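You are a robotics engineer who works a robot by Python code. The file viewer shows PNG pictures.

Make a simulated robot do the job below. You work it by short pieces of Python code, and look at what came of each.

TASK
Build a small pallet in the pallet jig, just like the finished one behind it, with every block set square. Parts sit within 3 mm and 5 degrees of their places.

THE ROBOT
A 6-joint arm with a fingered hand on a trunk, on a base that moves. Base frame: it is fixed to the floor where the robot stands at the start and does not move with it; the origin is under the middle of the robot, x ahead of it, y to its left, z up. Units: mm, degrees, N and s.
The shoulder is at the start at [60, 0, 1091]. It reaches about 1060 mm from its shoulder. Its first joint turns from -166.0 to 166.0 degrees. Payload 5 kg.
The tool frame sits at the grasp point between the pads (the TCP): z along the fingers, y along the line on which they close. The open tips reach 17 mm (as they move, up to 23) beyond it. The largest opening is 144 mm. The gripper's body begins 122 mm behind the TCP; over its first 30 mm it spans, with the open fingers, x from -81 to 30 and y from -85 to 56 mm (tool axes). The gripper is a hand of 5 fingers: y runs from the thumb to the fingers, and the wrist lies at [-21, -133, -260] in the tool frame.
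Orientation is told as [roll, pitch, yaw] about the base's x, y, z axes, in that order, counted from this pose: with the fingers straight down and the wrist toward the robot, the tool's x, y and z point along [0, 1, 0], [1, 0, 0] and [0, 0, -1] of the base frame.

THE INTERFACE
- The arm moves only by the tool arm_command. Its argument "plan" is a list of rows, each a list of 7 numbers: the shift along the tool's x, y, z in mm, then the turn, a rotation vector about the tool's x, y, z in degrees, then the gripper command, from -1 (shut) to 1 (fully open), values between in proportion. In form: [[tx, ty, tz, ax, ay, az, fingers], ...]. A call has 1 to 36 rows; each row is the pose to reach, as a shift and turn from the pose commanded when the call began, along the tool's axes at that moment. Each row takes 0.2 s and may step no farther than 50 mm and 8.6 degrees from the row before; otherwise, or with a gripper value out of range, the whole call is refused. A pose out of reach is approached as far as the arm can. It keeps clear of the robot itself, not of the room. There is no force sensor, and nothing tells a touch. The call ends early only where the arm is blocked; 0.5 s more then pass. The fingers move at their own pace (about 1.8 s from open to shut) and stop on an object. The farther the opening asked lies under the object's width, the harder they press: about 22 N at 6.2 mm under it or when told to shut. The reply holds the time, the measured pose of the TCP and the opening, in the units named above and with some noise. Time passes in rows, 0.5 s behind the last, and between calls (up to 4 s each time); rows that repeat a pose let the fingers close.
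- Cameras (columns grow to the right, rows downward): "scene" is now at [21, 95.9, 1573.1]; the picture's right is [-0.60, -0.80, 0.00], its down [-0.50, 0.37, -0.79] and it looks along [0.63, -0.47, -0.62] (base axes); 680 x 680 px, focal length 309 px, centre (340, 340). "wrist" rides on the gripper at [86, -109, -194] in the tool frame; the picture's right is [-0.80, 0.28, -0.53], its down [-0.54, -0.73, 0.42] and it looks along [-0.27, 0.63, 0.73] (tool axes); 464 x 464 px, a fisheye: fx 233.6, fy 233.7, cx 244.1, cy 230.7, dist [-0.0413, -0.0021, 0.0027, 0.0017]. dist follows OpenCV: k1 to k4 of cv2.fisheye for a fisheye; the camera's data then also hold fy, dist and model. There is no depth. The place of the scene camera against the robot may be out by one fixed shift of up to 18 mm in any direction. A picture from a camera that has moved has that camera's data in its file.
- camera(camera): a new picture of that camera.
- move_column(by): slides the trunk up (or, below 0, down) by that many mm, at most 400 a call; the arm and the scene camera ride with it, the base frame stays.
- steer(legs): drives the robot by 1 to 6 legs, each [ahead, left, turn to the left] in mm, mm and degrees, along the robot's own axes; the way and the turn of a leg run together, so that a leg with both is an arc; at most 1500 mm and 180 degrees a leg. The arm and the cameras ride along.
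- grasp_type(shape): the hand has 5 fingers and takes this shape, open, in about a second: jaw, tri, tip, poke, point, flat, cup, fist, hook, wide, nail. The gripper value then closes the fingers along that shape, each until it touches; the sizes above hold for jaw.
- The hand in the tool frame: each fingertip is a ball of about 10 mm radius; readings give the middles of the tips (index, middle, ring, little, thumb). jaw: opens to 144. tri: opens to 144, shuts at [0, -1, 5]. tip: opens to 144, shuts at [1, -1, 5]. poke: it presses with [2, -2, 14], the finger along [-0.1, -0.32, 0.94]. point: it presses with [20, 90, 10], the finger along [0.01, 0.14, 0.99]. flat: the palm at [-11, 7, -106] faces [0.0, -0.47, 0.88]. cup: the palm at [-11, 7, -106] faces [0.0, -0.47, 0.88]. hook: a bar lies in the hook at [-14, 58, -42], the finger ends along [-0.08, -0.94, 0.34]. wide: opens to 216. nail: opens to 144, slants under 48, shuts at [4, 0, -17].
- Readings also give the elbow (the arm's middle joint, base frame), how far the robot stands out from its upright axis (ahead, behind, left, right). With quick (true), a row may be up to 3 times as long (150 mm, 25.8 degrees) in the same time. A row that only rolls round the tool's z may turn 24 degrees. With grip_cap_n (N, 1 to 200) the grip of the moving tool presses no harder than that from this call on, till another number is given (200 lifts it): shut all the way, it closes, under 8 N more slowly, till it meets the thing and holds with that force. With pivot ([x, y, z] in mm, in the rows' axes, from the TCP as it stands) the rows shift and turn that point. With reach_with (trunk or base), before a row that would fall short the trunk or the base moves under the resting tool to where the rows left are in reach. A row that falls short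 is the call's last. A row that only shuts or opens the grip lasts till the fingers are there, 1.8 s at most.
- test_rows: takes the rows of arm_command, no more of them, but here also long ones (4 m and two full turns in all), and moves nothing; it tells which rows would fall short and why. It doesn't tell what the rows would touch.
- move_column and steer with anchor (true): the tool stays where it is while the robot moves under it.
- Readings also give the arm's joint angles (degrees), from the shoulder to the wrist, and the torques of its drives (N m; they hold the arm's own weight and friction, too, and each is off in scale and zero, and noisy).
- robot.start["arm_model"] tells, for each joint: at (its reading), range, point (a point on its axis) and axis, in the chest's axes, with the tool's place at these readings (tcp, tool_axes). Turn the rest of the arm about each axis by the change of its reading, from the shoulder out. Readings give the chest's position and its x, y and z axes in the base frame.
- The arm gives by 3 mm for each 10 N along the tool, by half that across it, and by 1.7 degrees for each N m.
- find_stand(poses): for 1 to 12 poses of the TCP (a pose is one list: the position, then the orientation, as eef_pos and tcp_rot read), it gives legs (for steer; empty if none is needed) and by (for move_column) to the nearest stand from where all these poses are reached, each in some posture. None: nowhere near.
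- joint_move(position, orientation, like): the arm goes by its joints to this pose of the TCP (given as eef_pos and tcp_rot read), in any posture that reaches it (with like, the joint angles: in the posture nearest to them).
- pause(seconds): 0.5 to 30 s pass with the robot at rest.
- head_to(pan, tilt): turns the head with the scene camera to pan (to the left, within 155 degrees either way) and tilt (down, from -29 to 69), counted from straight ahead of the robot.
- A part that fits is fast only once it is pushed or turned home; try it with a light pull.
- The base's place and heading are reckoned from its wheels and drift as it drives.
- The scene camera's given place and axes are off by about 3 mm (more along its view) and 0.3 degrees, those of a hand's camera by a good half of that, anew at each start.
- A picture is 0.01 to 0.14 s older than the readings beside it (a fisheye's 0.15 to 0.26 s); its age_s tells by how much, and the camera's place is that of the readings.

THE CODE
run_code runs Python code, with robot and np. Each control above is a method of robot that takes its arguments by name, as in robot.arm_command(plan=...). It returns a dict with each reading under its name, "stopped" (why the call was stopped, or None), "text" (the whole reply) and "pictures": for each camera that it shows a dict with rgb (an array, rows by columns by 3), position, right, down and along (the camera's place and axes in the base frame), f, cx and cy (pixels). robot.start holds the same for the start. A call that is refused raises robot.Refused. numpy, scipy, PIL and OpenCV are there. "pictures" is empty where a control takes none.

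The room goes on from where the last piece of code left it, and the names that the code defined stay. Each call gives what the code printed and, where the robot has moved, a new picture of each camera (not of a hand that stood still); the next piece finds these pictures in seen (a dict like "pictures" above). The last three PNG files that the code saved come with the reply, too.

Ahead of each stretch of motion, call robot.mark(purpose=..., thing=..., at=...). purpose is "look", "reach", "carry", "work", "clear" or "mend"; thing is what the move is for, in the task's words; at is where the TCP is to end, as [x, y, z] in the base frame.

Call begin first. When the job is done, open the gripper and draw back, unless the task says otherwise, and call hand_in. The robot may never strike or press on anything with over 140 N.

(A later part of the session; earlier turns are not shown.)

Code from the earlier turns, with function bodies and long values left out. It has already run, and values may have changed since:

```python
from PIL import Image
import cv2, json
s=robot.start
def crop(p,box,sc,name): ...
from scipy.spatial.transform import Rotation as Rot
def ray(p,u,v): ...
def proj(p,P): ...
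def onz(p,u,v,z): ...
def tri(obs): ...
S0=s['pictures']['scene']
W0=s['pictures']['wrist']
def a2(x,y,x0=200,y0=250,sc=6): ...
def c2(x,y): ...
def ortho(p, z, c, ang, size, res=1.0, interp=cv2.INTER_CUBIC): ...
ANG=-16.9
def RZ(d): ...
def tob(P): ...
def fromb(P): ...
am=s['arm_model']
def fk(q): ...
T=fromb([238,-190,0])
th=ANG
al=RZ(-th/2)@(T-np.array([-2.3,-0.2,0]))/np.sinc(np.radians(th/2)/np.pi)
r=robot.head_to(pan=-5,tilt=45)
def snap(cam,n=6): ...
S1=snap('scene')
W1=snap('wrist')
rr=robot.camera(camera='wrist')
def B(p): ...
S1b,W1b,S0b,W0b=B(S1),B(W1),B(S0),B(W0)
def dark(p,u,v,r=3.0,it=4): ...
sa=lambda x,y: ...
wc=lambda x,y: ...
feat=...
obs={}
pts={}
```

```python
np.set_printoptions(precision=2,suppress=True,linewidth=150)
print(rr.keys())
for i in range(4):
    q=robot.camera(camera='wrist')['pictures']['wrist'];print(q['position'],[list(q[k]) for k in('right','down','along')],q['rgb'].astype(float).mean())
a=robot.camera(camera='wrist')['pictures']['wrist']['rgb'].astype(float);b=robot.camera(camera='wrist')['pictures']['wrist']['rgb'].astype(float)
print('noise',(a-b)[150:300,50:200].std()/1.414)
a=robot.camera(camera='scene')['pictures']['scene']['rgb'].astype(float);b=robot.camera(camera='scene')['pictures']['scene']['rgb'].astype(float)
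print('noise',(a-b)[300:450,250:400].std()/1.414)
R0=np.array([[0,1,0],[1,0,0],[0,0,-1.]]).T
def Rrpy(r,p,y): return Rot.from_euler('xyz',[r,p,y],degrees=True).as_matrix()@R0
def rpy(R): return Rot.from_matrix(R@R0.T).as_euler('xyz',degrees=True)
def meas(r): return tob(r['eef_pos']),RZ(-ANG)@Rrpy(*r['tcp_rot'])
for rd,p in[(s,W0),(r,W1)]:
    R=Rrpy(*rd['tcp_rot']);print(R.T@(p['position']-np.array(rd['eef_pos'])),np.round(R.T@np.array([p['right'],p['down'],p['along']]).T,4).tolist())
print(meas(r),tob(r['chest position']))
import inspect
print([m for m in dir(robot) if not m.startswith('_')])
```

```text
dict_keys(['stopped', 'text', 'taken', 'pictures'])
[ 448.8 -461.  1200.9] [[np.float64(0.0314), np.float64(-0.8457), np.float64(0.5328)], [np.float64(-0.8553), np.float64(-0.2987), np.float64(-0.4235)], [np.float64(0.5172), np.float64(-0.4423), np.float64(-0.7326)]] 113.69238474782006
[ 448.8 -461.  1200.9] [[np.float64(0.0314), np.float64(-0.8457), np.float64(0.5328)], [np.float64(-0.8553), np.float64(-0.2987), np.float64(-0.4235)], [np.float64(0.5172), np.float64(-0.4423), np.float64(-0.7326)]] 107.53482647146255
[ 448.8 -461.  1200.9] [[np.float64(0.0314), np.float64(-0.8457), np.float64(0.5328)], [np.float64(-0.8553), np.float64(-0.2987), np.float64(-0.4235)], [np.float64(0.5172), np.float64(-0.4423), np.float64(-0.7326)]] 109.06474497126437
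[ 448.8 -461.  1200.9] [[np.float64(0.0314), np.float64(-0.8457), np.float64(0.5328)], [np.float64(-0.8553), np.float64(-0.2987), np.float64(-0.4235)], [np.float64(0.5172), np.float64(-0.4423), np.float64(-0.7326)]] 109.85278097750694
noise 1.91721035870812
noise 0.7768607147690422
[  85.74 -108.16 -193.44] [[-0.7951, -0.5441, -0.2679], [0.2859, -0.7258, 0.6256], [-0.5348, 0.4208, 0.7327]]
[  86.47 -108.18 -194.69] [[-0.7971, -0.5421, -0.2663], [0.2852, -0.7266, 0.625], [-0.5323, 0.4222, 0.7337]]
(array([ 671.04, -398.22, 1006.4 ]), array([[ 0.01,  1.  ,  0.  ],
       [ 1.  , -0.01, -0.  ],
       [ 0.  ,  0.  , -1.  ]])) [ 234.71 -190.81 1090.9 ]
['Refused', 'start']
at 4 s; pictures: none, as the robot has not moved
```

```python
from scipy.optimize import least_squares
from scipy.spatial.transform import Slerp
class St: pass
st=St();st.r=r;st.p,st.R=meas(r);st.g=1.0;st.R=Rrpy(0,0,-17.5-ANG)
def chest(r):
    return tob(r['chest position']),RZ(-ANG)@np.array(r['chest axes']).T
print(r['chest axes'])
def chestf(r):
    return tob(r['chest position']),RZ(-ANG+r['robot x, y, heading'][2])
lo=np.array([a[0] for a in am['range']]);hi=np.array([a[1] for a in am['range']]);IX=[0,1,3,4,5,6]
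def ik(p,R,q0=None):
    c,Rc=chestf(st.r);pl=Rc.T@(np.array(p)-c);Rl=Rc.T@R
    q0=np.array(st.r['joint angles'] if q0 is None else q0,float)
    def f(x):
        q=np.zeros(7);q[IX]=x;pp,RR,_=fk(q)
        return np.r_[pp-pl,300*Rot.from_matrix(RR@Rl.T).as_rotvec()]
    o=least_squares(f,np.clip(q0[IX],lo[IX]+.01,hi[IX]-.01),bounds=(lo[IX],hi[IX]));q=np.zeros(7);q[IX]=o.x
    return q,np.linalg.norm(o.fun)
def ikpath(p0,R0_,p1,R1,q0=None,n=8):
    sl=Slerp([0,1],Rot.from_matrix([R0_,R1]));q=q0
    for t in np.linspace(0,1,n+1)[1:]:
        q,e=ik(np.array(p0)*(1-t)+np.array(p1)*t,sl(t).as_matrix(),q)
    return q,e
def wr(p,R):
    c,Rc=chestf(st.r);return np.linalg.norm(np.array(p)+R@np.array([-21,-133,-260])-(c+Rc@np.array([60,0,0])))
for n,p in [('B3',(990,-218,830)),('B2',(1010,37,830)),('B1',(1000,143,830)),('D1',(1020,-14,830)),('C1',(1070,90,830)),('C3',(1035,-325,830)),('b3',(1184,-210,830)),('p5',(1176,-347,830)),('jigN',(700,-620,850)),('jigF',(870,-620,850)),('jigFR',(870,-750,850)),('jigR',(785,-750,850))]:
    for y in(0,90,-90):
        q,e=ikpath(st.p,st.R,p,Rrpy(0,0,y));print(n,y,q[IX].round(0),round(e,1),round(wr(p,Rrpy(0,0,y))))
Image.fromarray(ortho(S1b,825,(960,-100),0,(640,560),0.5)).save('a.png')
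Image.fromarray(ortho(W1b,825,(960,-100),0,(640,560),0.5)).save('b.png')
```

```text
[[0.9534, -0.3018, -0.0002], [0.3018, 0.9534, 0.0], [0.0002, -0.0001, 1.0]]
B3 0 [  4.  37.  97.  16.  10. -25.] 0.0 564
B3 90 [  12.   65.   46.    7.   96. -142.] 0.0 734
B3 -90 [-10.  54.  66. -63.  84.  92.] 0.0 683
B2 0 [-20.  44.  85. -43.  22.  46.] 0.0 618
B2 90 [  -8.   68.   41.   15.   84. -120.] 0.0 742
B2 -90 [-28.  84.  12. -77. 125.  72.] 10.7 783
B1 0 [-29.  49.  76. -47.  31.  52.] 0.0 653
B1 90 [ -16.   72.   34.   16.   81. -110.] 0.0 754
B1 -90 [-35.  83.  12. -74. 124.  79.] 43.8 829
D1 0 [-15.  43.  86. -37.  19.  38.] 0.0 613
D1 90 [  -4.   70.   38.   13.   88. -124.] 0.0 748
D1 -90 [-24.  84.  12. -77. 123.  70.] 1.3 770
C1 0 [-23.  56.  63. -36.  33.  34.] 0.0 693
C1 90 [ -11.   84.   12.   11.   90. -112.] 30.5 810
C1 -90 [-30.  84.  12. -71. 115.  80.] 66.5 861
C3 0 [ 14.  45.  83.  24.  21. -44.] 0.0 627
C3 90 [  19.   84.   12.   -3.  115. -147.] 28.4 807
C3 -90 [ -1.  62.  53. -64.  84.  81.] 0.0 719
b3 0 [  2.  74.  31.  -9.  45. -16.] 0.0 757
b3 90 [   9.   84.   12.   10.   92. -131.] 111.4 923
b3 -90 [ -8.  84.  12. -66.  95.  72.] 77.4 876
p5 0 [ 13.  84.  12.  -4.  57. -33.] 0.7 769
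p5 90 [  17.   83.   12.    7.   95. -139.] 129.1 947
p5 -90 [  1.  84.  12. -64.  90.  67.] 66.7 861
jigN 0 [  58.   30.  106.   46.   44. -115.] 0.0 526
jigN 90 [  50.   52.   67.  -13.  104. -172.] 48.3 705
jigN -90 [ 37.  25. 114. -72.  38.  95.] 0.0 485
jigF 0 [ 45.  44.  81.  36.  42. -91.] 0.0 631
jigF 90 [  42.   76.   22.  -17.  124. -172.] 45.7 819
jigF -90 [ 27.  44.  82. -62.  53.  80.] 0.0 628
jigFR 0 [ 52.  63.  48.  22.  60. -88.] 0.0 729
jigFR 90 [  48.   79.   17.  -15.  118. -172.] 112.3 913
jigFR -90 [ 37.  56.  61. -55.  55.  62.] 0.0 699
jigR 0 [ 58.  52.  67.  28.  56. -99.] 0.0 681
jigR 90 [  51.   72.   28.  -17.  116. -172.] 93.8 860
jigR -90 [ 42.  45.  81. -58.  44.  70.] 0.0 634
at 4 s; pictures: a.png, b.png
```

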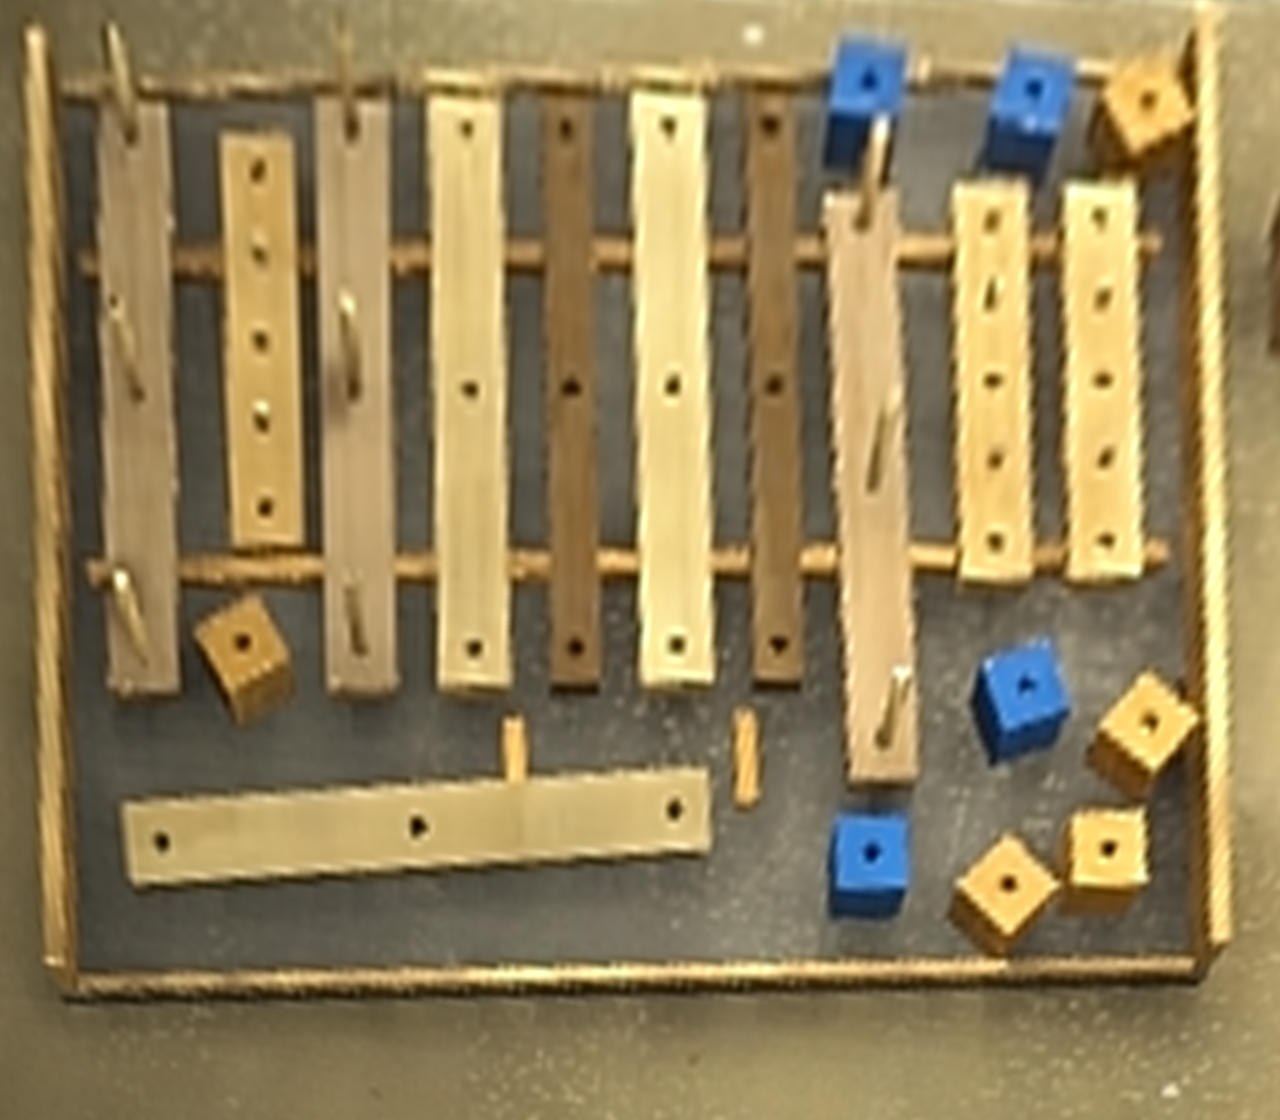

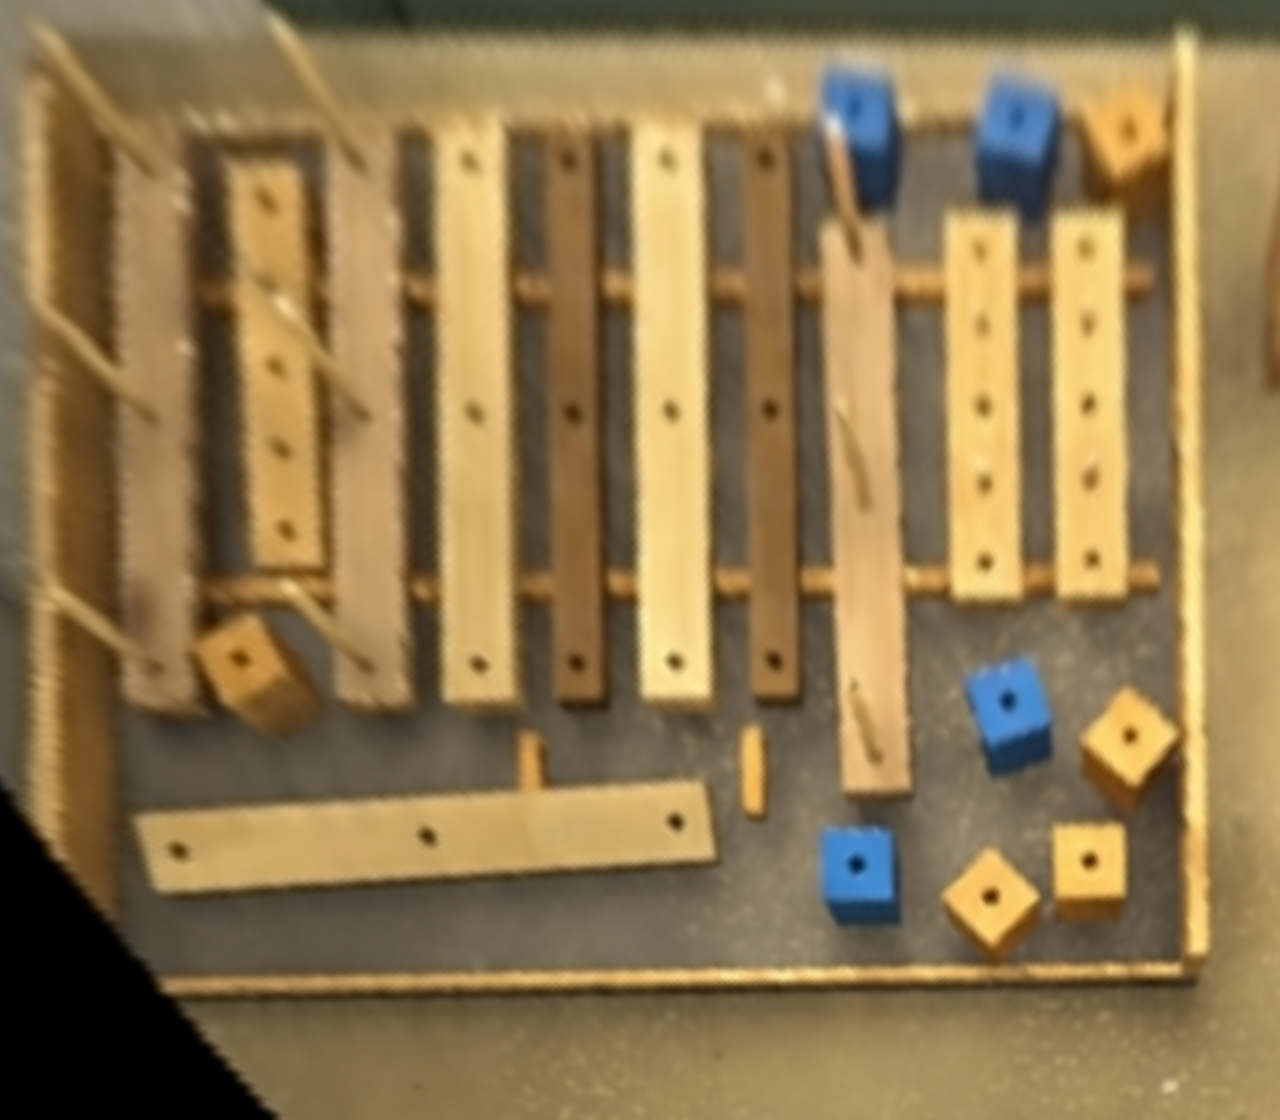

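```python
PICS={'S1':S1b,'W1':W1b}
def gw(w): return float(np.clip(w/72.-1,-1,1))
def plan_rows(wps,vmax=42.,wmax=7.5,g=None,ease=True,blend=0.,gfrac=(0,1),n=None):
    """wps: list of (p,R) after the commanded pose; returns list of absolute poses, one a row"""
    P=[st.p]+[np.array(w[0],float) for w in wps];Rs=[st.R]+[w[1] for w in wps]
    dp=[];dq=[]
    for i in range(len(P)-1):
        c=max(np.linalg.norm(P[i+1]-P[i])/vmax,np.degrees(Rot.from_matrix(Rs[i+1]@Rs[i].T).magnitude())/wmax,1e-3)
        m=max(2,int(c*20));sl=Slerp([0,1],Rot.from_matrix([Rs[i],Rs[i+1]]));t=np.linspace(0,1,m+1)[(1 if i else 0):]
        dp.append(P[i]*(1-t[:,None])+P[i+1]*t[:,None]);dq.append(sl(t).as_quat())
    dp=np.concatenate(dp);dq=np.concatenate(dq)
    for i in range(1,len(dq)):
        if dq[i]@dq[i-1]<0:dq[i]*=-1
    if blend>0 and len(wps)>1:
        k=int(blend*20);w=np.hanning(2*k+3)[1:-1];w/=w.sum();k=min(k,len(dp)-1);w=np.hanning(2*k+3)[1:-1];w/=w.sum()
        def sm(A):
            E=np.concatenate([2*A[0]-A[k:0:-1],A,2*A[-1]-A[-2:-k-2:-1]]);return np.stack([np.convolve(E[:,j],w,'valid') for j in range(A.shape[1])],1)
        dp=sm(dp);dq=sm(dq);dq/=np.linalg.norm(dq,axis=1)[:,None]
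    rq=Rot.from_quat(dq)
    c=np.r_[0,np.cumsum(np.maximum(np.maximum(np.linalg.norm(np.diff(dp,axis=0),axis=1)/vmax,np.degrees((rq[1:]*rq[:-1].inv()).magnitude())/wmax),1e-9))]
    L=c[-1]
    if n is None:
        n=max(1,int(np.ceil(L-1e-6)))
        if ease and L>1.0: n+=2
    w=np.ones(n)
    if ease and n>=3: 
        w[0]=w[-1]=.35
        if n>=5: w[1]=w[-2]=.75
    tt=np.cumsum(w)/w.sum()*L;sl=Slerp(c,rq)
    out=[(np.array([np.interp(t,c,dp[:,j]) for j in range(3)]),sl(min(t,L)).as_matrix()) for t in tt]
    out[-1]=(P[-1],Rs[-1]);return out
def to_rows(poses,gs):
    return [[*map(float,st.R.T@(p-st.p)),*map(float,np.degrees(Rot.from_matrix(st.R.T@R).as_rotvec())),float(g)] for (p,R),g in zip(poses,gs)]
def status(r):
    p,R=meas(r);print('t',r['time_s'],'pos',p,'rpy',rpy(R),'err',p-st.p,np.degrees(Rot.from_matrix(R@st.R.T).as_rotvec()),'w',r['gripper_width'],'stop',r['stopped']);print('  q',r['joint angles'],'tau',r['joint torques'],'chest',tob(r['chest position']))
def run(poses,gs,**kw):
    r=robot.arm_command(plan=to_rows(poses,gs),**kw)
    st.p,st.R=poses[-1];st.g=gs[-1];st.r=r;status(r)
    if r['stopped']: print(r['text'])
    return r
def go(wps,g=None,gfrac=(0,1),cap=None,dry=False,hold=0,**kw):
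    poses=plan_rows(wps,**kw);n=len(poses);g=st.g if g is None else g
    gs=[st.g+(g-st.g)*np.clip(((i+1)/n-gfrac[0])/(gfrac[1]-gfrac[0]),0,1) for i in range(n)]
    poses+= [poses[-1]]*hold;gs+=[g]*hold
    q=None;worst=0
    for p,R in poses:
        q,e=ik(p,R,q);worst=max(worst,e)
    if dry or worst>1:
        print('rows',len(poses),'ik worst',worst,'end q',q[IX]);print(robot.test_rows(plan=to_rows(poses,gs))['text'])
        if not dry: raise RuntimeError('ik')
        return poses
    return run(poses,gs,**({'grip_cap_n':cap} if cap else {}))
def mark(purpose,thing,p): robot.mark(purpose=purpose,thing=thing,at=[float(x) for x in fromb(p)])
def look(name,cam='wrist',n=5):
    p=B(snap(cam,n));p['tcp']=meas(st.r);p['cmd']=(st.p.copy(),st.R.copy());p['r']=st.r;PICS[name]=p;return p
tgt=(np.array([985,-219,935.]),Rrpy(0,0,92))
go([tgt],g=gw(44),dry=True);
mark('reach','bottom board',[985,-219,835])
r=robot.grasp_type(shape='tri');st.r=r;print(r['fingertips'])
r=go([tgt],g=gw(44));print(r['fingertips'])
W2=look('W2');S2=look('S2','scene')
crop(W2,(0,0,464,464),3,'a.png');crop(S2,(440,260,680,450),5,'b.png');crop(S2,(260,230,480,430),5,'c.png')
```

```text
rows 15 ik worst 8.348969273376535e-12 end q [  11.99   59.38   42.01    0.7   108.78 -143.35]
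every row is in reach
fingertips at the last pose, as now bent (base frame): [[890.0, -415.0, 931.0], [915.0, -421.0, 930.0], [937.0, -426.0, 936.0], [958.0, -434.0, 962.0], [857.0, -576.0, 933.0]]
[[12.2, 81.3, 5.4], [-12.4, 82.0, 5.7], [-36.1, -10.2, -76.3], [-51.2, -13.5, -79.9], [0.3, -84.0, 2.6]]
t 8.7 pos [ 985.34 -218.39  937.1 ] rpy [ 0.   0.1 92.1] err [0.34 0.61 2.1 ] [-0.1 -0.   0.1] w 43.9 stop None
  q [11.9, 58.5, 0.0, 42.9, 0.7, 108.6, -143.5] tau [-0.31, -38.73, 0.51, -14.58, 2.28, 1.65, 0.1] chest [ 237.8  -189.66 1091.4 ]
[[12.6, 32.0, 6.4], [-12.1, 31.6, 5.8], [-34.5, -10.4, -78.3], [-51.5, -12.2, -87.4], [-0.1, -33.0, 4.0]]
at 9 s; pictures: scene, wrist, a.png, b.png, c.png
```

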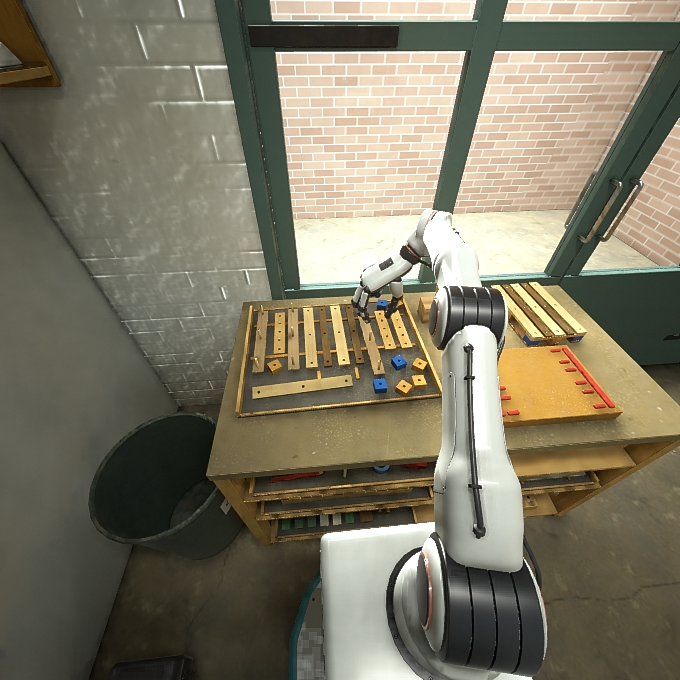

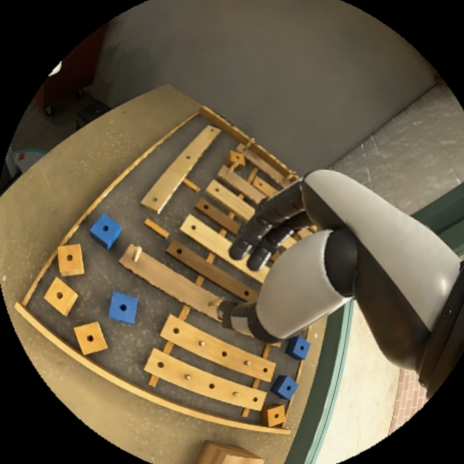

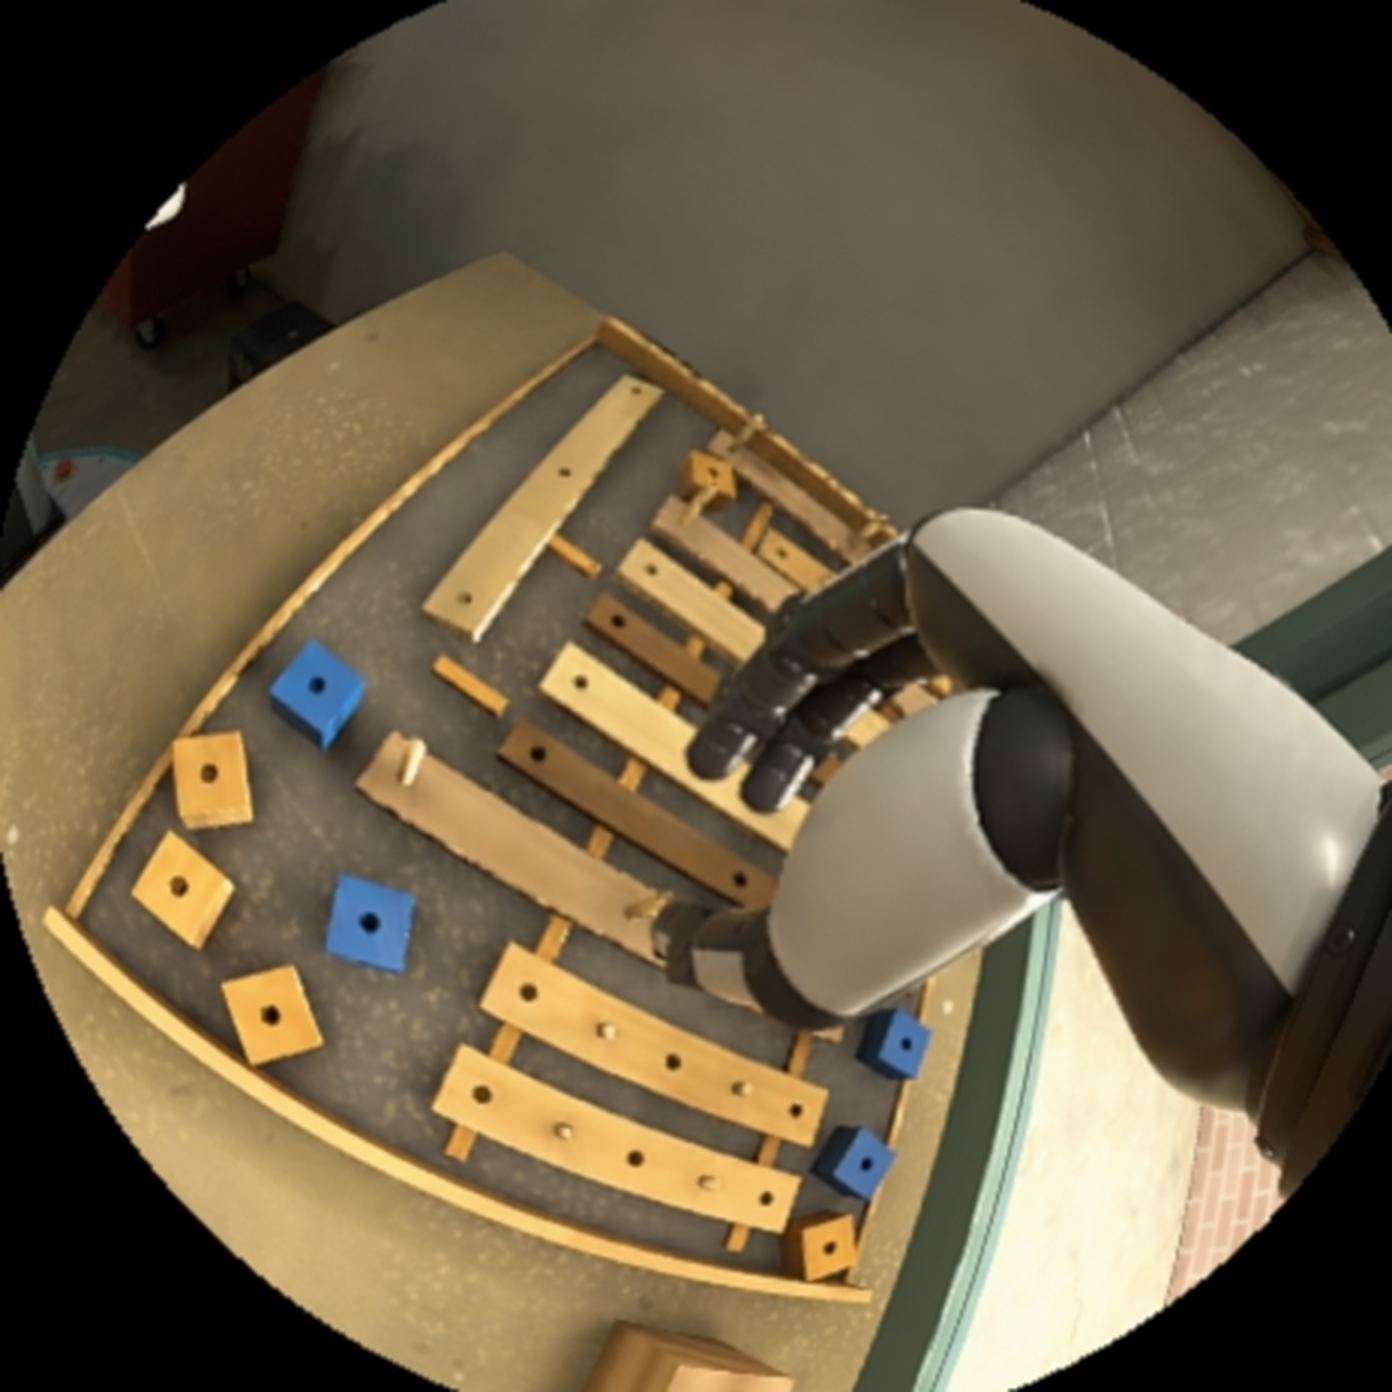

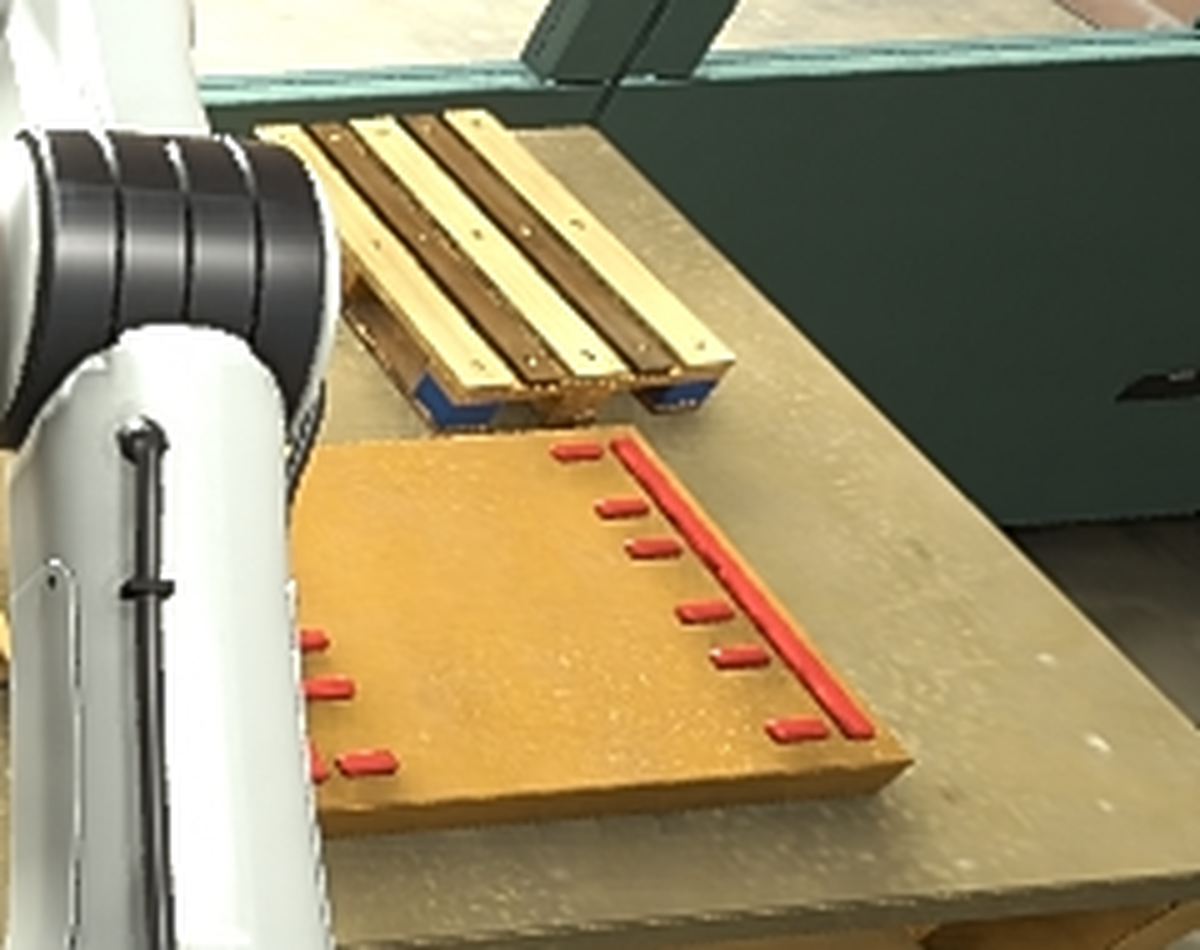

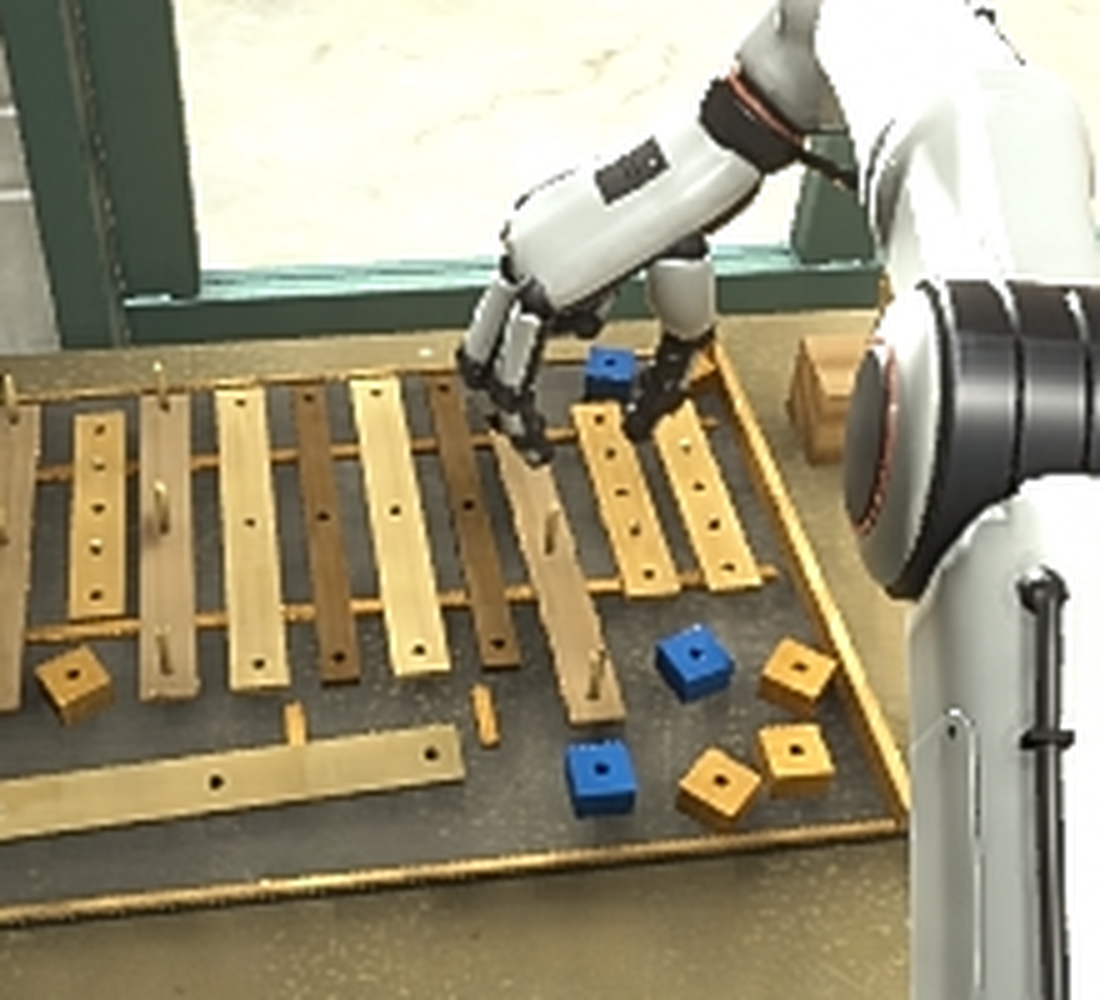

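```python
print(st.r['text'])
print(S1b['position'],S2['position'])
def dark(p,u,v,r=3.0,it=5,sat=.35):
    g=p['rgb'].astype(float);g=g.max(2)
    x0,y0=int(round(u)),int(round(v));R=int(np.ceil(r))+4;sc=4
    G=cv2.resize(g[y0-R:y0+R+1,x0-R:x0+R+1],None,fx=sc,fy=sc,interpolation=cv2.INTER_CUBIC)
    ax=(np.arange(G.shape[0])+.5)/sc-.5;xx,yy=np.meshgrid(x0-R+ax,y0-R+ax)
    for _ in range(it):
        d=np.hypot(xx-u,yy-v);bg=np.median(G[(d>r-.5)&(d<r+1)])
        w=np.clip((bg*.93-G)/(sat*bg),0,1)*(d<r)
        if w.sum()<=0:break
        u,v=(w*xx).sum()/w.sum(),(w*yy).sum()/w.sum()
    return float(u),float(v)
w3=lambda x,y:a2(x,y,0,0,3)
f2={'D3l':(636,391),'D3m':(564,472),'D3r':(464,598),'D1n':(651,570),'K1n':(618,621),'D2n':(581,682),'K2n':(538,753),'K2m':(740,879),
'C1n':(783,553),'C2n':(528,992),'C2m':(673,1062),'C2f':(796,1111),'C3n':(482,1095),'C3m':(635,1158),'C3f':(766,1198),
'p1':(713,472),'b1':(317,685),'b2':(369,923),'p2':(209,773),'p3':(179,887),'p4':(271,1016),'b3':(906,1044),'b4':(866,1164),'p5':(829,1248)}
obs={}
for k,(a,c) in feat.items():
    obs[k]=[('S1',*dark(S1b,*sa(*a),2.5))]
    if k not in('C1f',): obs[k].append(('W1',*dark(W1b,*wc(*c),3.2)))
    if k in f2: obs[k].append(('W2',*dark(W2,*w3(*f2[k]),2.8 if k in('D3l','D3m','C1n','p1') else 4.5)))
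obs['b4']=[obs['b4'][0],('W1',*dark(W1b,*wc(1143,402),2.5)),obs['b4'][2]]
CAL={'w':np.zeros(6),'s':np.zeros(6)}
def corr(p,c=None):
    q=dict(p);M=np.array([p['right'],p['down'],p['along']]).T
    if p.get('model')=='fisheye':
        c=CAL['w'] if c is None else c;q['position']=p['position']+M@c[:3]
    else:
        c=CAL['s'] if c is None else c;q['position']=p['position']+c[:3]
    M=M@Rot.from_rotvec(np.radians(c[3:])).as_matrix();q['right'],q['down'],q['along']=M.T
    return q
def BA(obs,flat=(),dist=(),verbose=True):
    ks=[k for k in obs if len(obs[k])>=2];ix={k:i for i,k in enumerate(ks)}
    X0=np.array([tri([(corr(PICS[n]),u,v) for n,u,v in obs[k]])[0] for k in ks])
    names=sorted({o[0] for k in ks for o in obs[k]})
    byv={n:(np.array([ix[k] for k in ks for o in obs[k] if o[0]==n]),np.array([o[1:] for k in ks for o in obs[k] if o[0]==n])) for n in names}
    def f(x,det=False):
        cw,cs=x[:6],x[6:12];nz=x[12:12+6*len(names)].reshape(-1,6);X=x[12+6*len(names):].reshape(-1,3);res=[];D={}
        for i,n in enumerate(names):
            p=PICS[n];c=(cw if p.get('model')=='fisheye' else cs)+nz[i]
            e=proj(corr(p,c),X[byv[n][0]])-byv[n][1];D[n]=e;res.append(e.ravel()/.2)
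        res+=[cw[:3]/1.7,cw[3:]/.17,cs[:3]/10,cs[3:]/.3,(nz[:,:3]/.25).ravel(),(nz[:,3:]/.03).ravel()]
        for grp in flat:
            z=X[[ix[k] for k in grp],2];res.append((z-z.mean())/.2)
        for grp in dist:
            d=np.array([np.linalg.norm(X[ix[a]]-X[ix[b]]) for a,b in grp]);res.append((d-d.mean())/.2)
        if det: return D
        return np.concatenate(res)
    o=least_squares(f,np.r_[CAL['w'],CAL['s'],np.zeros(6*len(names)),X0.ravel()],loss='soft_l1',f_scale=1.5)
    X=o.x[12+6*len(names):].reshape(-1,3);D=f(o.x,True)
    cov=np.linalg.inv(o.jac.T@o.jac)
    if verbose:
        print('wrist',o.x[:6],'+-',np.sqrt(np.diag(cov))[:6]);print('scene',o.x[6:12],'+-',np.sqrt(np.diag(cov))[6:12])
        for i,n in enumerate(names): print(n,'rms',np.sqrt((D[n]**2).mean()).round(2),o.x[12+6*i:18+6*i])
    return o.x[:6],o.x[6:12],{k:X[ix[k]] for k in ks}
flatb=[k for k in obs if k[:2] in('D1','D2','K1','K2','C2','C3')];flatk=[k for k in obs if k[0] in 'pb']
dd=[[(b+'n',b+'m') for b in('D1','D2','K1','K2')]+[(b+'f',b+'m') for b in('D1','D2','K1','K2')]+[('D3l','D3m'),('D3r','D3m')],[(b+'n',b+'m') for b in('C1','C2','C3')]+[(b+'f',b+'m') for b in('C2','C3')]]
obs['C1m']=obs['C1m'][:1];dd[1]=dd[1][1:]
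cw,cs,X=BA(obs,[flatb,flatk],dd)
for k in X: print(k,X[k])
print([np.linalg.norm(X[a]-X[b]).round(1) for g in dd for a,b in g])
```

```text
time_s: 8.7
eef_pos: [879.3, -495.4, 937.1]
tcp_rot: [0.0, 0.1, 75.2]
gripper_width: 43.9
shape: tri
fingertips: [[12.6, 32.0, 6.4], [-12.1, 31.6, 5.8], [-34.5, -10.4, -78.3], [-51.5, -12.2, -87.4], [-0.1, -33.0, 4.0]]
joint angles: [11.9, 58.5, 0.0, 42.9, 0.7, 108.6, -143.5]
joint torques: [-0.31, -38.73, 0.51, -14.58, 2.28, 1.65, 0.1]
elbow: [506.8, -428.2, 1245.1]
joints allow a turn about the tool's z of: [80.0, -10.0]
trunk travel left (down, up): [-500.0, 90.0]
robot x, y, heading: [167.2, -252.9, -17.5]
stands out: [845.0, 319.0, 319.0, 319.0]
chest position: [172.4, -250.6, 1091.4]
chest axes: [[0.9534, -0.3018, -0.0017], [0.3018, 0.9534, -0.0001], [0.0017, -0.0004, 1.0]]
head pan, tilt: [-5.1, 44.9]
[ 270.83  -43.13 1561.6 ] [ 273.15  -42.84 1561.5 ]
wrist [ 0.03 -3.16  1.08  0.03 -0.1   0.03] +- [1.19 2.13 1.5  0.09 0.08 0.12]
scene [ 4.87 13.21 -4.68 -0.19  0.15  0.05] +- [3.72 2.57 3.53 0.1  0.15 0.12]
S1 rms 0.3 [ 0.    0.01 -0.   -0.    0.    0.  ]
W1 rms 1.4 [ 0.12 -0.09 -0.1   0.01  0.01  0.01]
W2 rms 0.1 [-0.12  0.04  0.13 -0.01 -0.01 -0.01]
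D3l [828.34 152.83 809.92]
D3m [836.23  23.18 809.4 ]
D3r [ 844.31 -106.48  809.43]
D1n [923.33  -5.93 812.27]
D1m [1053.28   -4.11  812.29]
D1f [1183.21   -1.71  812.35]
K1n [923.82 -56.95 812.28]
K1m [1053.72  -54.89  812.27]
K1f [1183.5   -60.66  812.19]
D2n [ 924.83 -108.22  812.25]
D2m [1054.74 -106.09  812.28]
D2f [1184.65 -104.05  812.29]
K2n [ 925.58 -159.75  812.23]
K2m [1055.47 -157.33  812.25]
K2f [1185.36 -154.55  812.28]
C1n [999.32  99.82 806.53]
C2n [ 976.4  -268.91  812.24]
C2m [1057.39 -267.75  812.24]
C2f [1138.41 -267.09  812.34]
C3n [ 977.33 -324.36  812.29]
C3m [1058.26 -322.88  812.21]
C3f [1139.29 -322.03  812.34]
p1 [919.52 109.87 819.58]
b1 [ 815.3  -204.07  819.46]
b2 [ 898.11 -281.49  819.49]
p2 [ 798.97 -272.36  819.47]
p3 [ 816.99 -322.58  819.44]
p4 [ 880.2  -343.48  819.5 ]
b3 [1199.12 -203.8   819.41]
b4 [1195.22 -285.97  819.5 ]
p5 [1188.15 -342.8   819.42]
[np.float64(130.0), np.float64(129.9), np.float64(129.9), np.float64(129.9), np.float64(129.9), np.float64(129.9), np.float64(129.9), np.float64(129.9), np.float64(129.9), np.float64(129.9), np.float64(81.0), np.float64(80.9), np.float64(81.0), np.float64(81.0)]
at 9 s; pictures: none, as the robot has not moved
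```

```python
def resid(obs,X):
    for k in X:
        print(k,[(n,*(proj(corr(PICS[n]),X[k])-[u,v]).round(2).tolist()) for n,u,v in obs[k]])
CAL['w'],CAL['s']=cw,cs
resid(obs,X)
crop(W2,(100,100,260,270),8,'a.png');crop(W2,(30,200,260,420),6,'b.png')
```

```text
D3l [('S1', -0.05, -0.05), ('W1', -0.05, -0.12), ('W2', -0.12, 0.14)]
D3m [('S1', -0.0, -0.07), ('W1', -0.0, -0.19), ('W2', -0.21, 0.15)]
D3r [('S1', -0.11, -0.01), ('W1', 0.05, -0.38), ('W2', -0.35, 0.2)]
D1n [('S1', 0.04, -0.01), ('W1', 0.01, -0.14), ('W2', -0.06, 0.15)]
D1m [('S1', 0.01, -0.02), ('W1', 0.04, -0.03)]
D1f [('S1', -0.25, 0.11), ('W1', 0.17, 1.32)]
K1n [('S1', 0.08, -0.05), ('W1', -0.0, 0.0), ('W2', -0.04, 0.06)]
K1m [('S1', 0.12, 0.06), ('W1', 0.03, -0.18)]
K1f [('S1', 2.17, -0.12), ('W1', -0.09, -2.65)]
D2n [('S1', 0.09, 0.02), ('W1', 0.13, -0.08), ('W2', -0.05, 0.0)]
D2m [('S1', -0.04, 0.07), ('W1', 0.14, -0.09)]
D2f [('S1', -0.07, 0.08), ('W1', 0.15, -0.04)]
K2n [('S1', -0.0, -0.03), ('W1', 0.22, -0.11), ('W2', -0.13, -0.03)]
K2m [('S1', 0.01, -0.08), ('W1', 0.14, -0.1), ('W2', -0.14, -0.0)]
K2f [('S1', -0.13, 0.02), ('W1', 0.19, -0.02)]
C1n [('S1', 0.09, 0.1), ('W1', 0.03, -0.11), ('W2', -0.03, 0.06)]
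C2n [('S1', 0.09, -0.03), ('W1', 0.19, -0.11), ('W2', -0.07, -0.05)]
C2m [('S1', 0.08, -0.02), ('W1', 0.15, -0.17), ('W2', -0.11, -0.02)]
C2f [('S1', -0.06, -0.21), ('W1', -2.45, 3.59), ('W2', -0.07, 0.1)]
C3n [('S1', -0.06, -0.05), ('W1', 0.11, 0.01), ('W2', -0.13, -0.03)]
C3m [('S1', -0.03, -0.12), ('W1', 0.34, 0.01), ('W2', 0.03, -0.07)]
C3f [('S1', 0.19, -0.01), ('W1', -1.83, 3.48), ('W2', 0.03, 0.01)]
p1 [('S1', -0.07, 0.17), ('W1', -0.02, -0.05), ('W2', -0.09, 0.39)]
b1 [('S1', -0.05, 0.02), ('W1', 0.07, -0.24), ('W2', -0.17, 0.12)]
b2 [('S1', 0.02, 0.09), ('W1', 0.17, -0.03), ('W2', -0.01, 0.01)]
p2 [('S1', -0.05, 0.11), ('W1', 0.04, -0.27), ('W2', -0.16, 0.15)]
p3 [('S1', 0.03, -0.01), ('W1', 0.06, -0.2), ('W2', -0.1, 0.07)]
p4 [('S1', -0.01, 0.01), ('W1', 0.13, 0.02), ('W2', 0.02, 0.01)]
b3 [('S1', 0.04, -0.03), ('W1', 3.22, -5.49), ('W2', -0.31, -0.12)]
b4 [('S1', -0.1, 0.71), ('W1', 0.15, -0.01), ('W2', 0.0, 0.04)]
p5 [('S1', 0.05, 0.08), ('W1', 1.61, -6.05), ('W2', -0.21, -0.12)]
at 9 s; pictures: a.png, b.png
```

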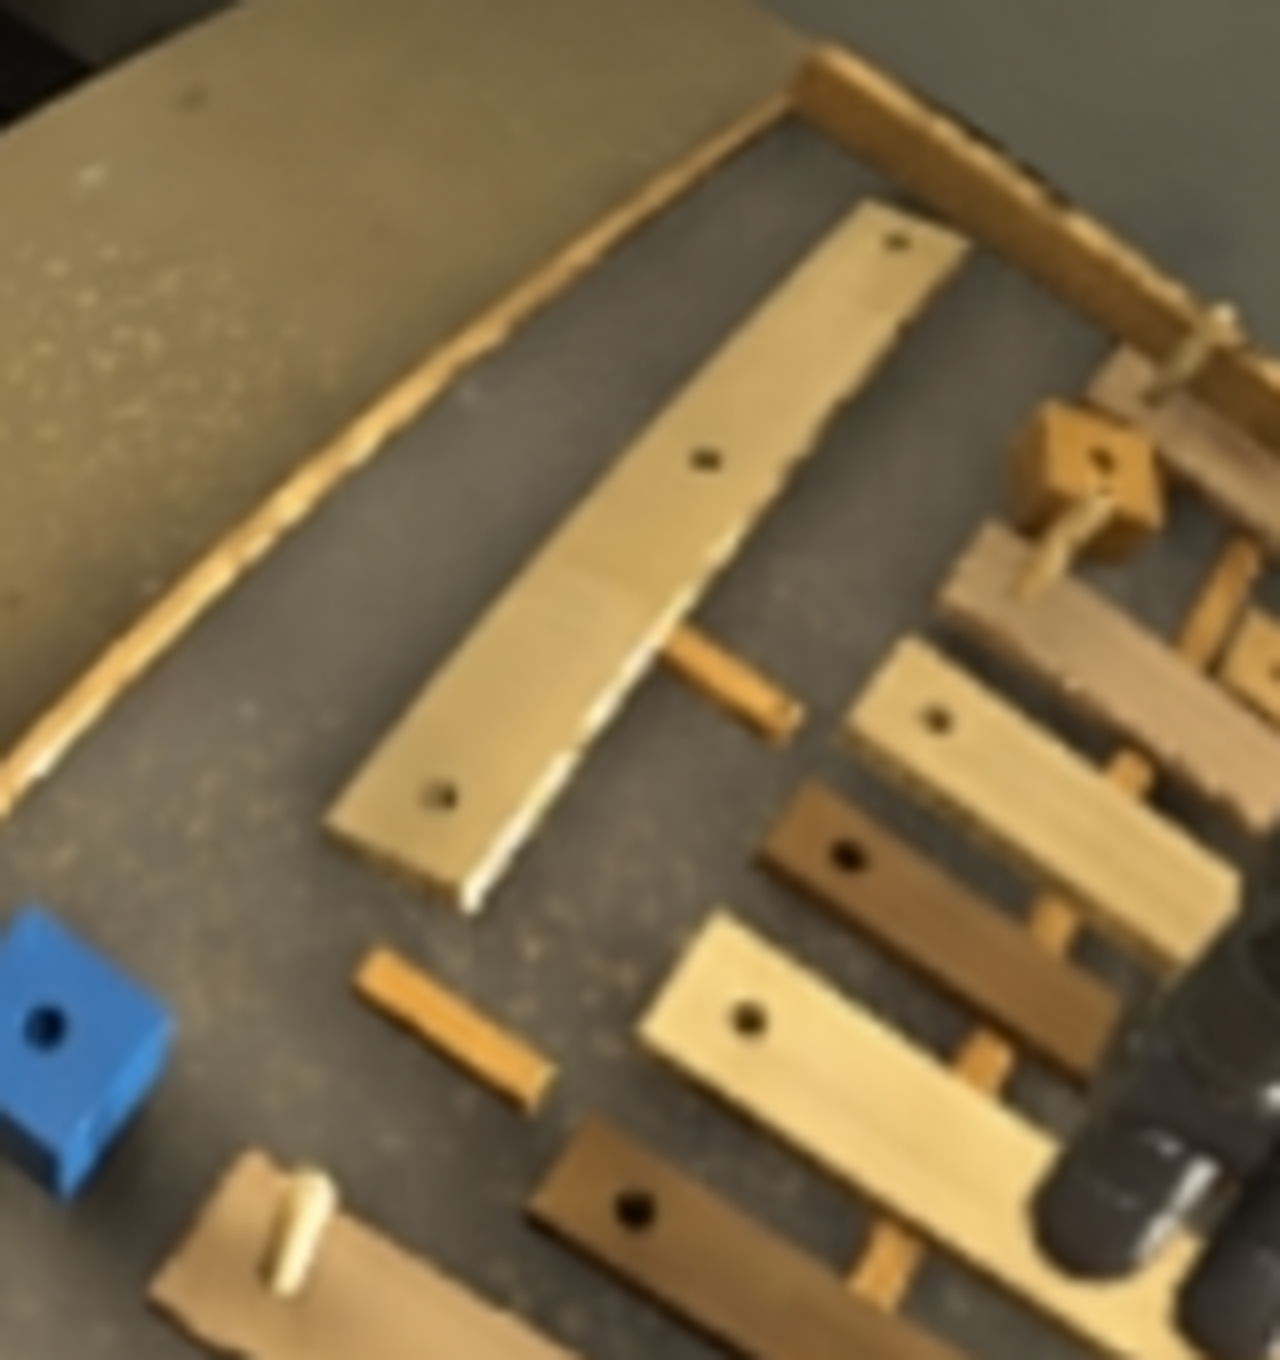

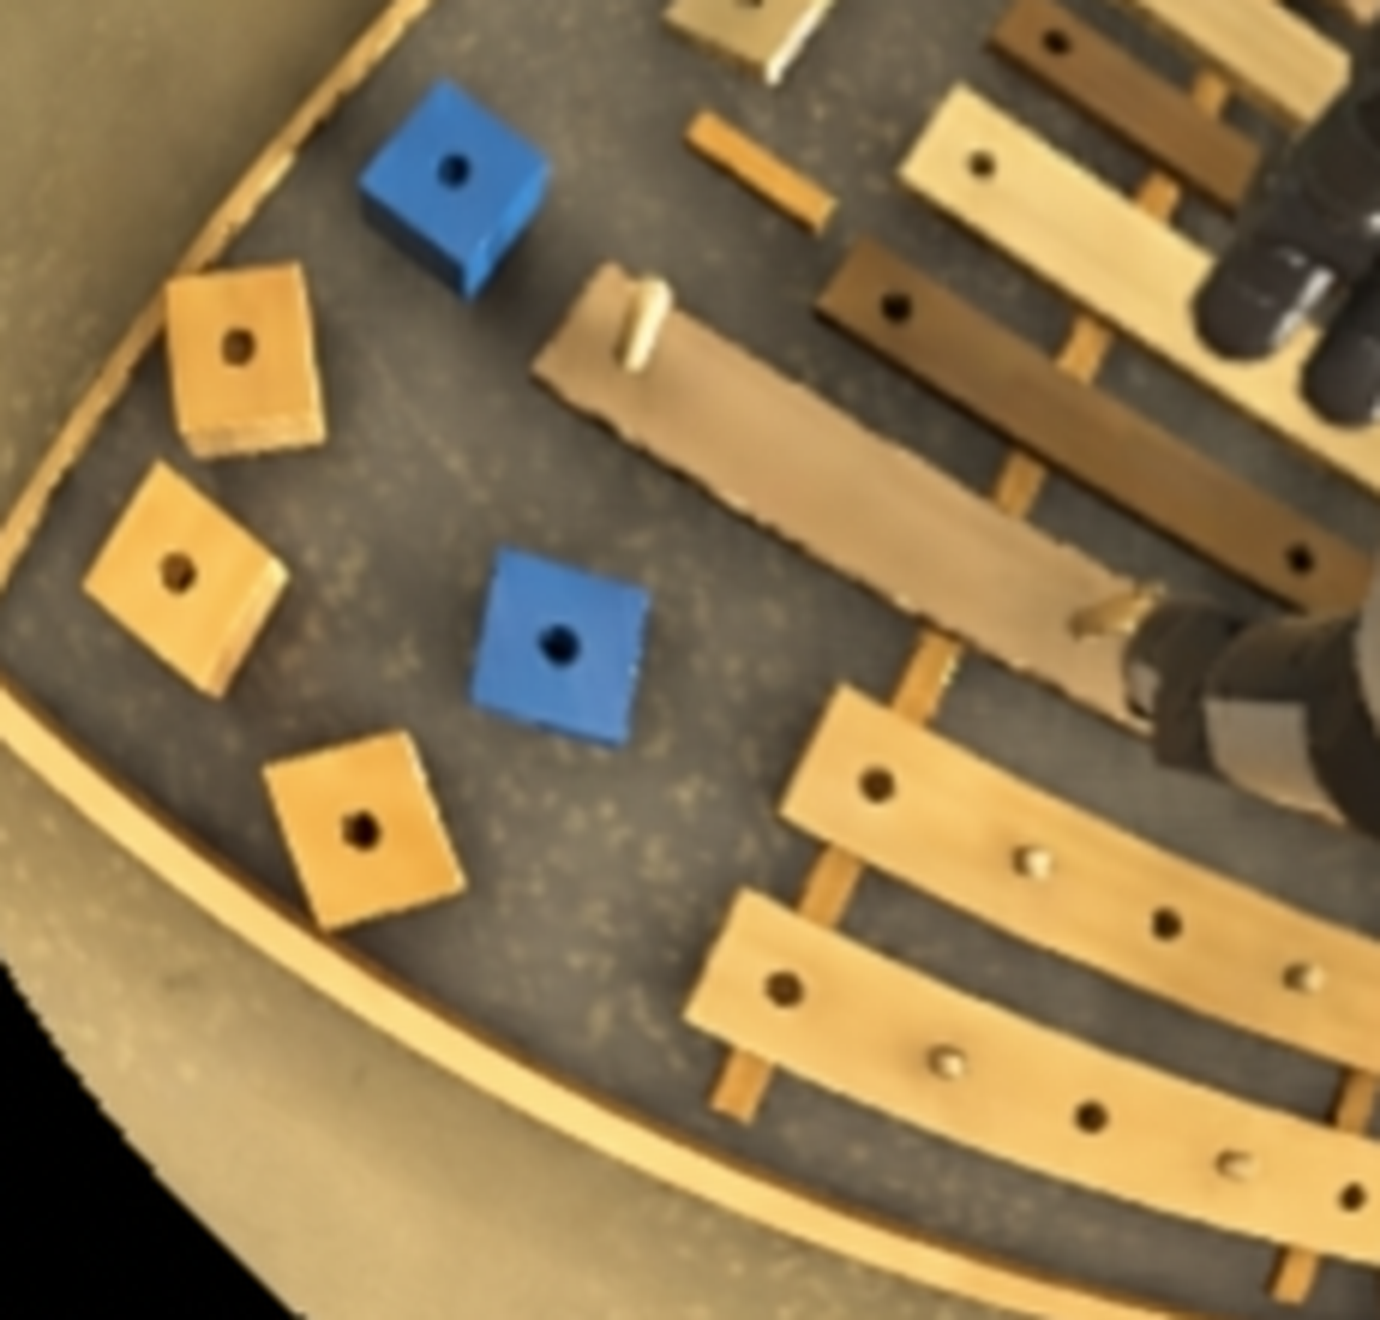

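```python
for k in('D1f','K1f','C2f','C3f','b3','p5'): obs[k]=[o for o in obs[k] if o[0]!='W1']
obs['b4']=obs['b4'][1:];obs['p1']=obs['p1'][:2]
ok=lambda k:len(obs[k])>=2
flatb=[k for k in flatb if ok(k)];dd=[[(a,b) for a,b in g if ok(a) and ok(b)] for g in dd]
cw,cs,X=BA(obs,[flatb,flatk],dd);CAL['w'],CAL['s']=cw,cs
for k in X: print(k,X[k])
def grid(img,c,size,res,step=10):
    im=img.copy();h,w=im.shape[:2]
    for u in np.arange(np.ceil((c[0]-size[1]/2)/step)*step,c[0]+size[1]/2,step):
        y=int(round(h/2-(u-c[0])/res));cv2.line(im,(0,y),(14,y),(0,255,255),1)
        if u%(2*step)==0:cv2.putText(im,str(int(u)),(16,y+4),0,.4,(0,255,255),1)
    for v in np.arange(np.ceil((c[1]-size[0]/2)/step)*step,c[1]+size[0]/2,step):
        x=int(round(w/2-(v-c[1])/res));cv2.line(im,(x,0),(x,14),(0,255,255),1)
        if v%(2*step)==0:cv2.putText(im,str(int(v)),(x-14,26),0,.4,(0,255,255),1)
    return im
def orth(p,z,c,size,res=.25,step=10): return grid(ortho(corr(p),z,c,0,size,res),c,size,res,step)
zb=X['C2n'][2]
Image.fromarray(orth(W2,zb,(960,-250),(260,320),.25)).save('a.png')
Image.fromarray(orth(W1b,zb,(960,-250),(260,320),.25)).save('b.png')
```

```text
wrist [ 0.06 -2.89  1.05  0.04 -0.1   0.03] +- [1.19 2.08 1.5  0.09 0.08 0.12]
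scene [ 3.76 13.41 -4.7  -0.16  0.15  0.06] +- [3.69 2.61 3.54 0.11 0.15 0.13]
S1 rms 0.07 [ 0.    0.01 -0.   -0.    0.    0.  ]
W1 rms 0.09 [ 0.11 -0.08 -0.1   0.    0.01  0.01]
W2 rms 0.07 [-0.11  0.04  0.12 -0.   -0.01 -0.01]
D3l [828.39 153.3  809.5 ]
D3m [836.28  23.45 808.98]
D3r [ 844.36 -106.39  809.02]
D1n [923.49  -5.62 811.73]
D1m [1053.63   -3.86  811.74]
K1n [924.06 -56.7  811.73]
K1m [1054.18  -54.69  811.71]
D2n [ 925.04 -108.05  811.7 ]
D2m [1055.16 -105.96  811.73]
D2f [1185.28 -103.92  811.73]
K2n [ 925.78 -159.65  811.69]
K2m [1055.87 -157.22  811.7 ]
K2f [1185.96 -154.49  811.73]
C1n [999.57 100.17 806.14]
C2n [ 976.68 -268.97  811.68]
C2m [1057.7  -267.81  811.7 ]
C2f [1138.71 -267.06  811.71]
C3n [ 977.62 -324.5   811.73]
C3m [1058.57 -323.01  811.67]
C3f [1139.59 -322.08  811.72]
p1 [920.26 110.18 819.  ]
b1 [ 815.33 -204.05  818.97]
b2 [ 898.25 -281.57  819.  ]
p2 [ 798.98 -272.43  818.98]
p3 [ 817.02 -322.71  818.95]
p4 [ 880.31 -343.64  819.01]
b3 [1200.11 -203.83  818.98]
b4 [1195.54 -285.97  818.99]
p5 [1189.   -343.08  818.98]
at 9 s; pictures: a.png, b.png
```

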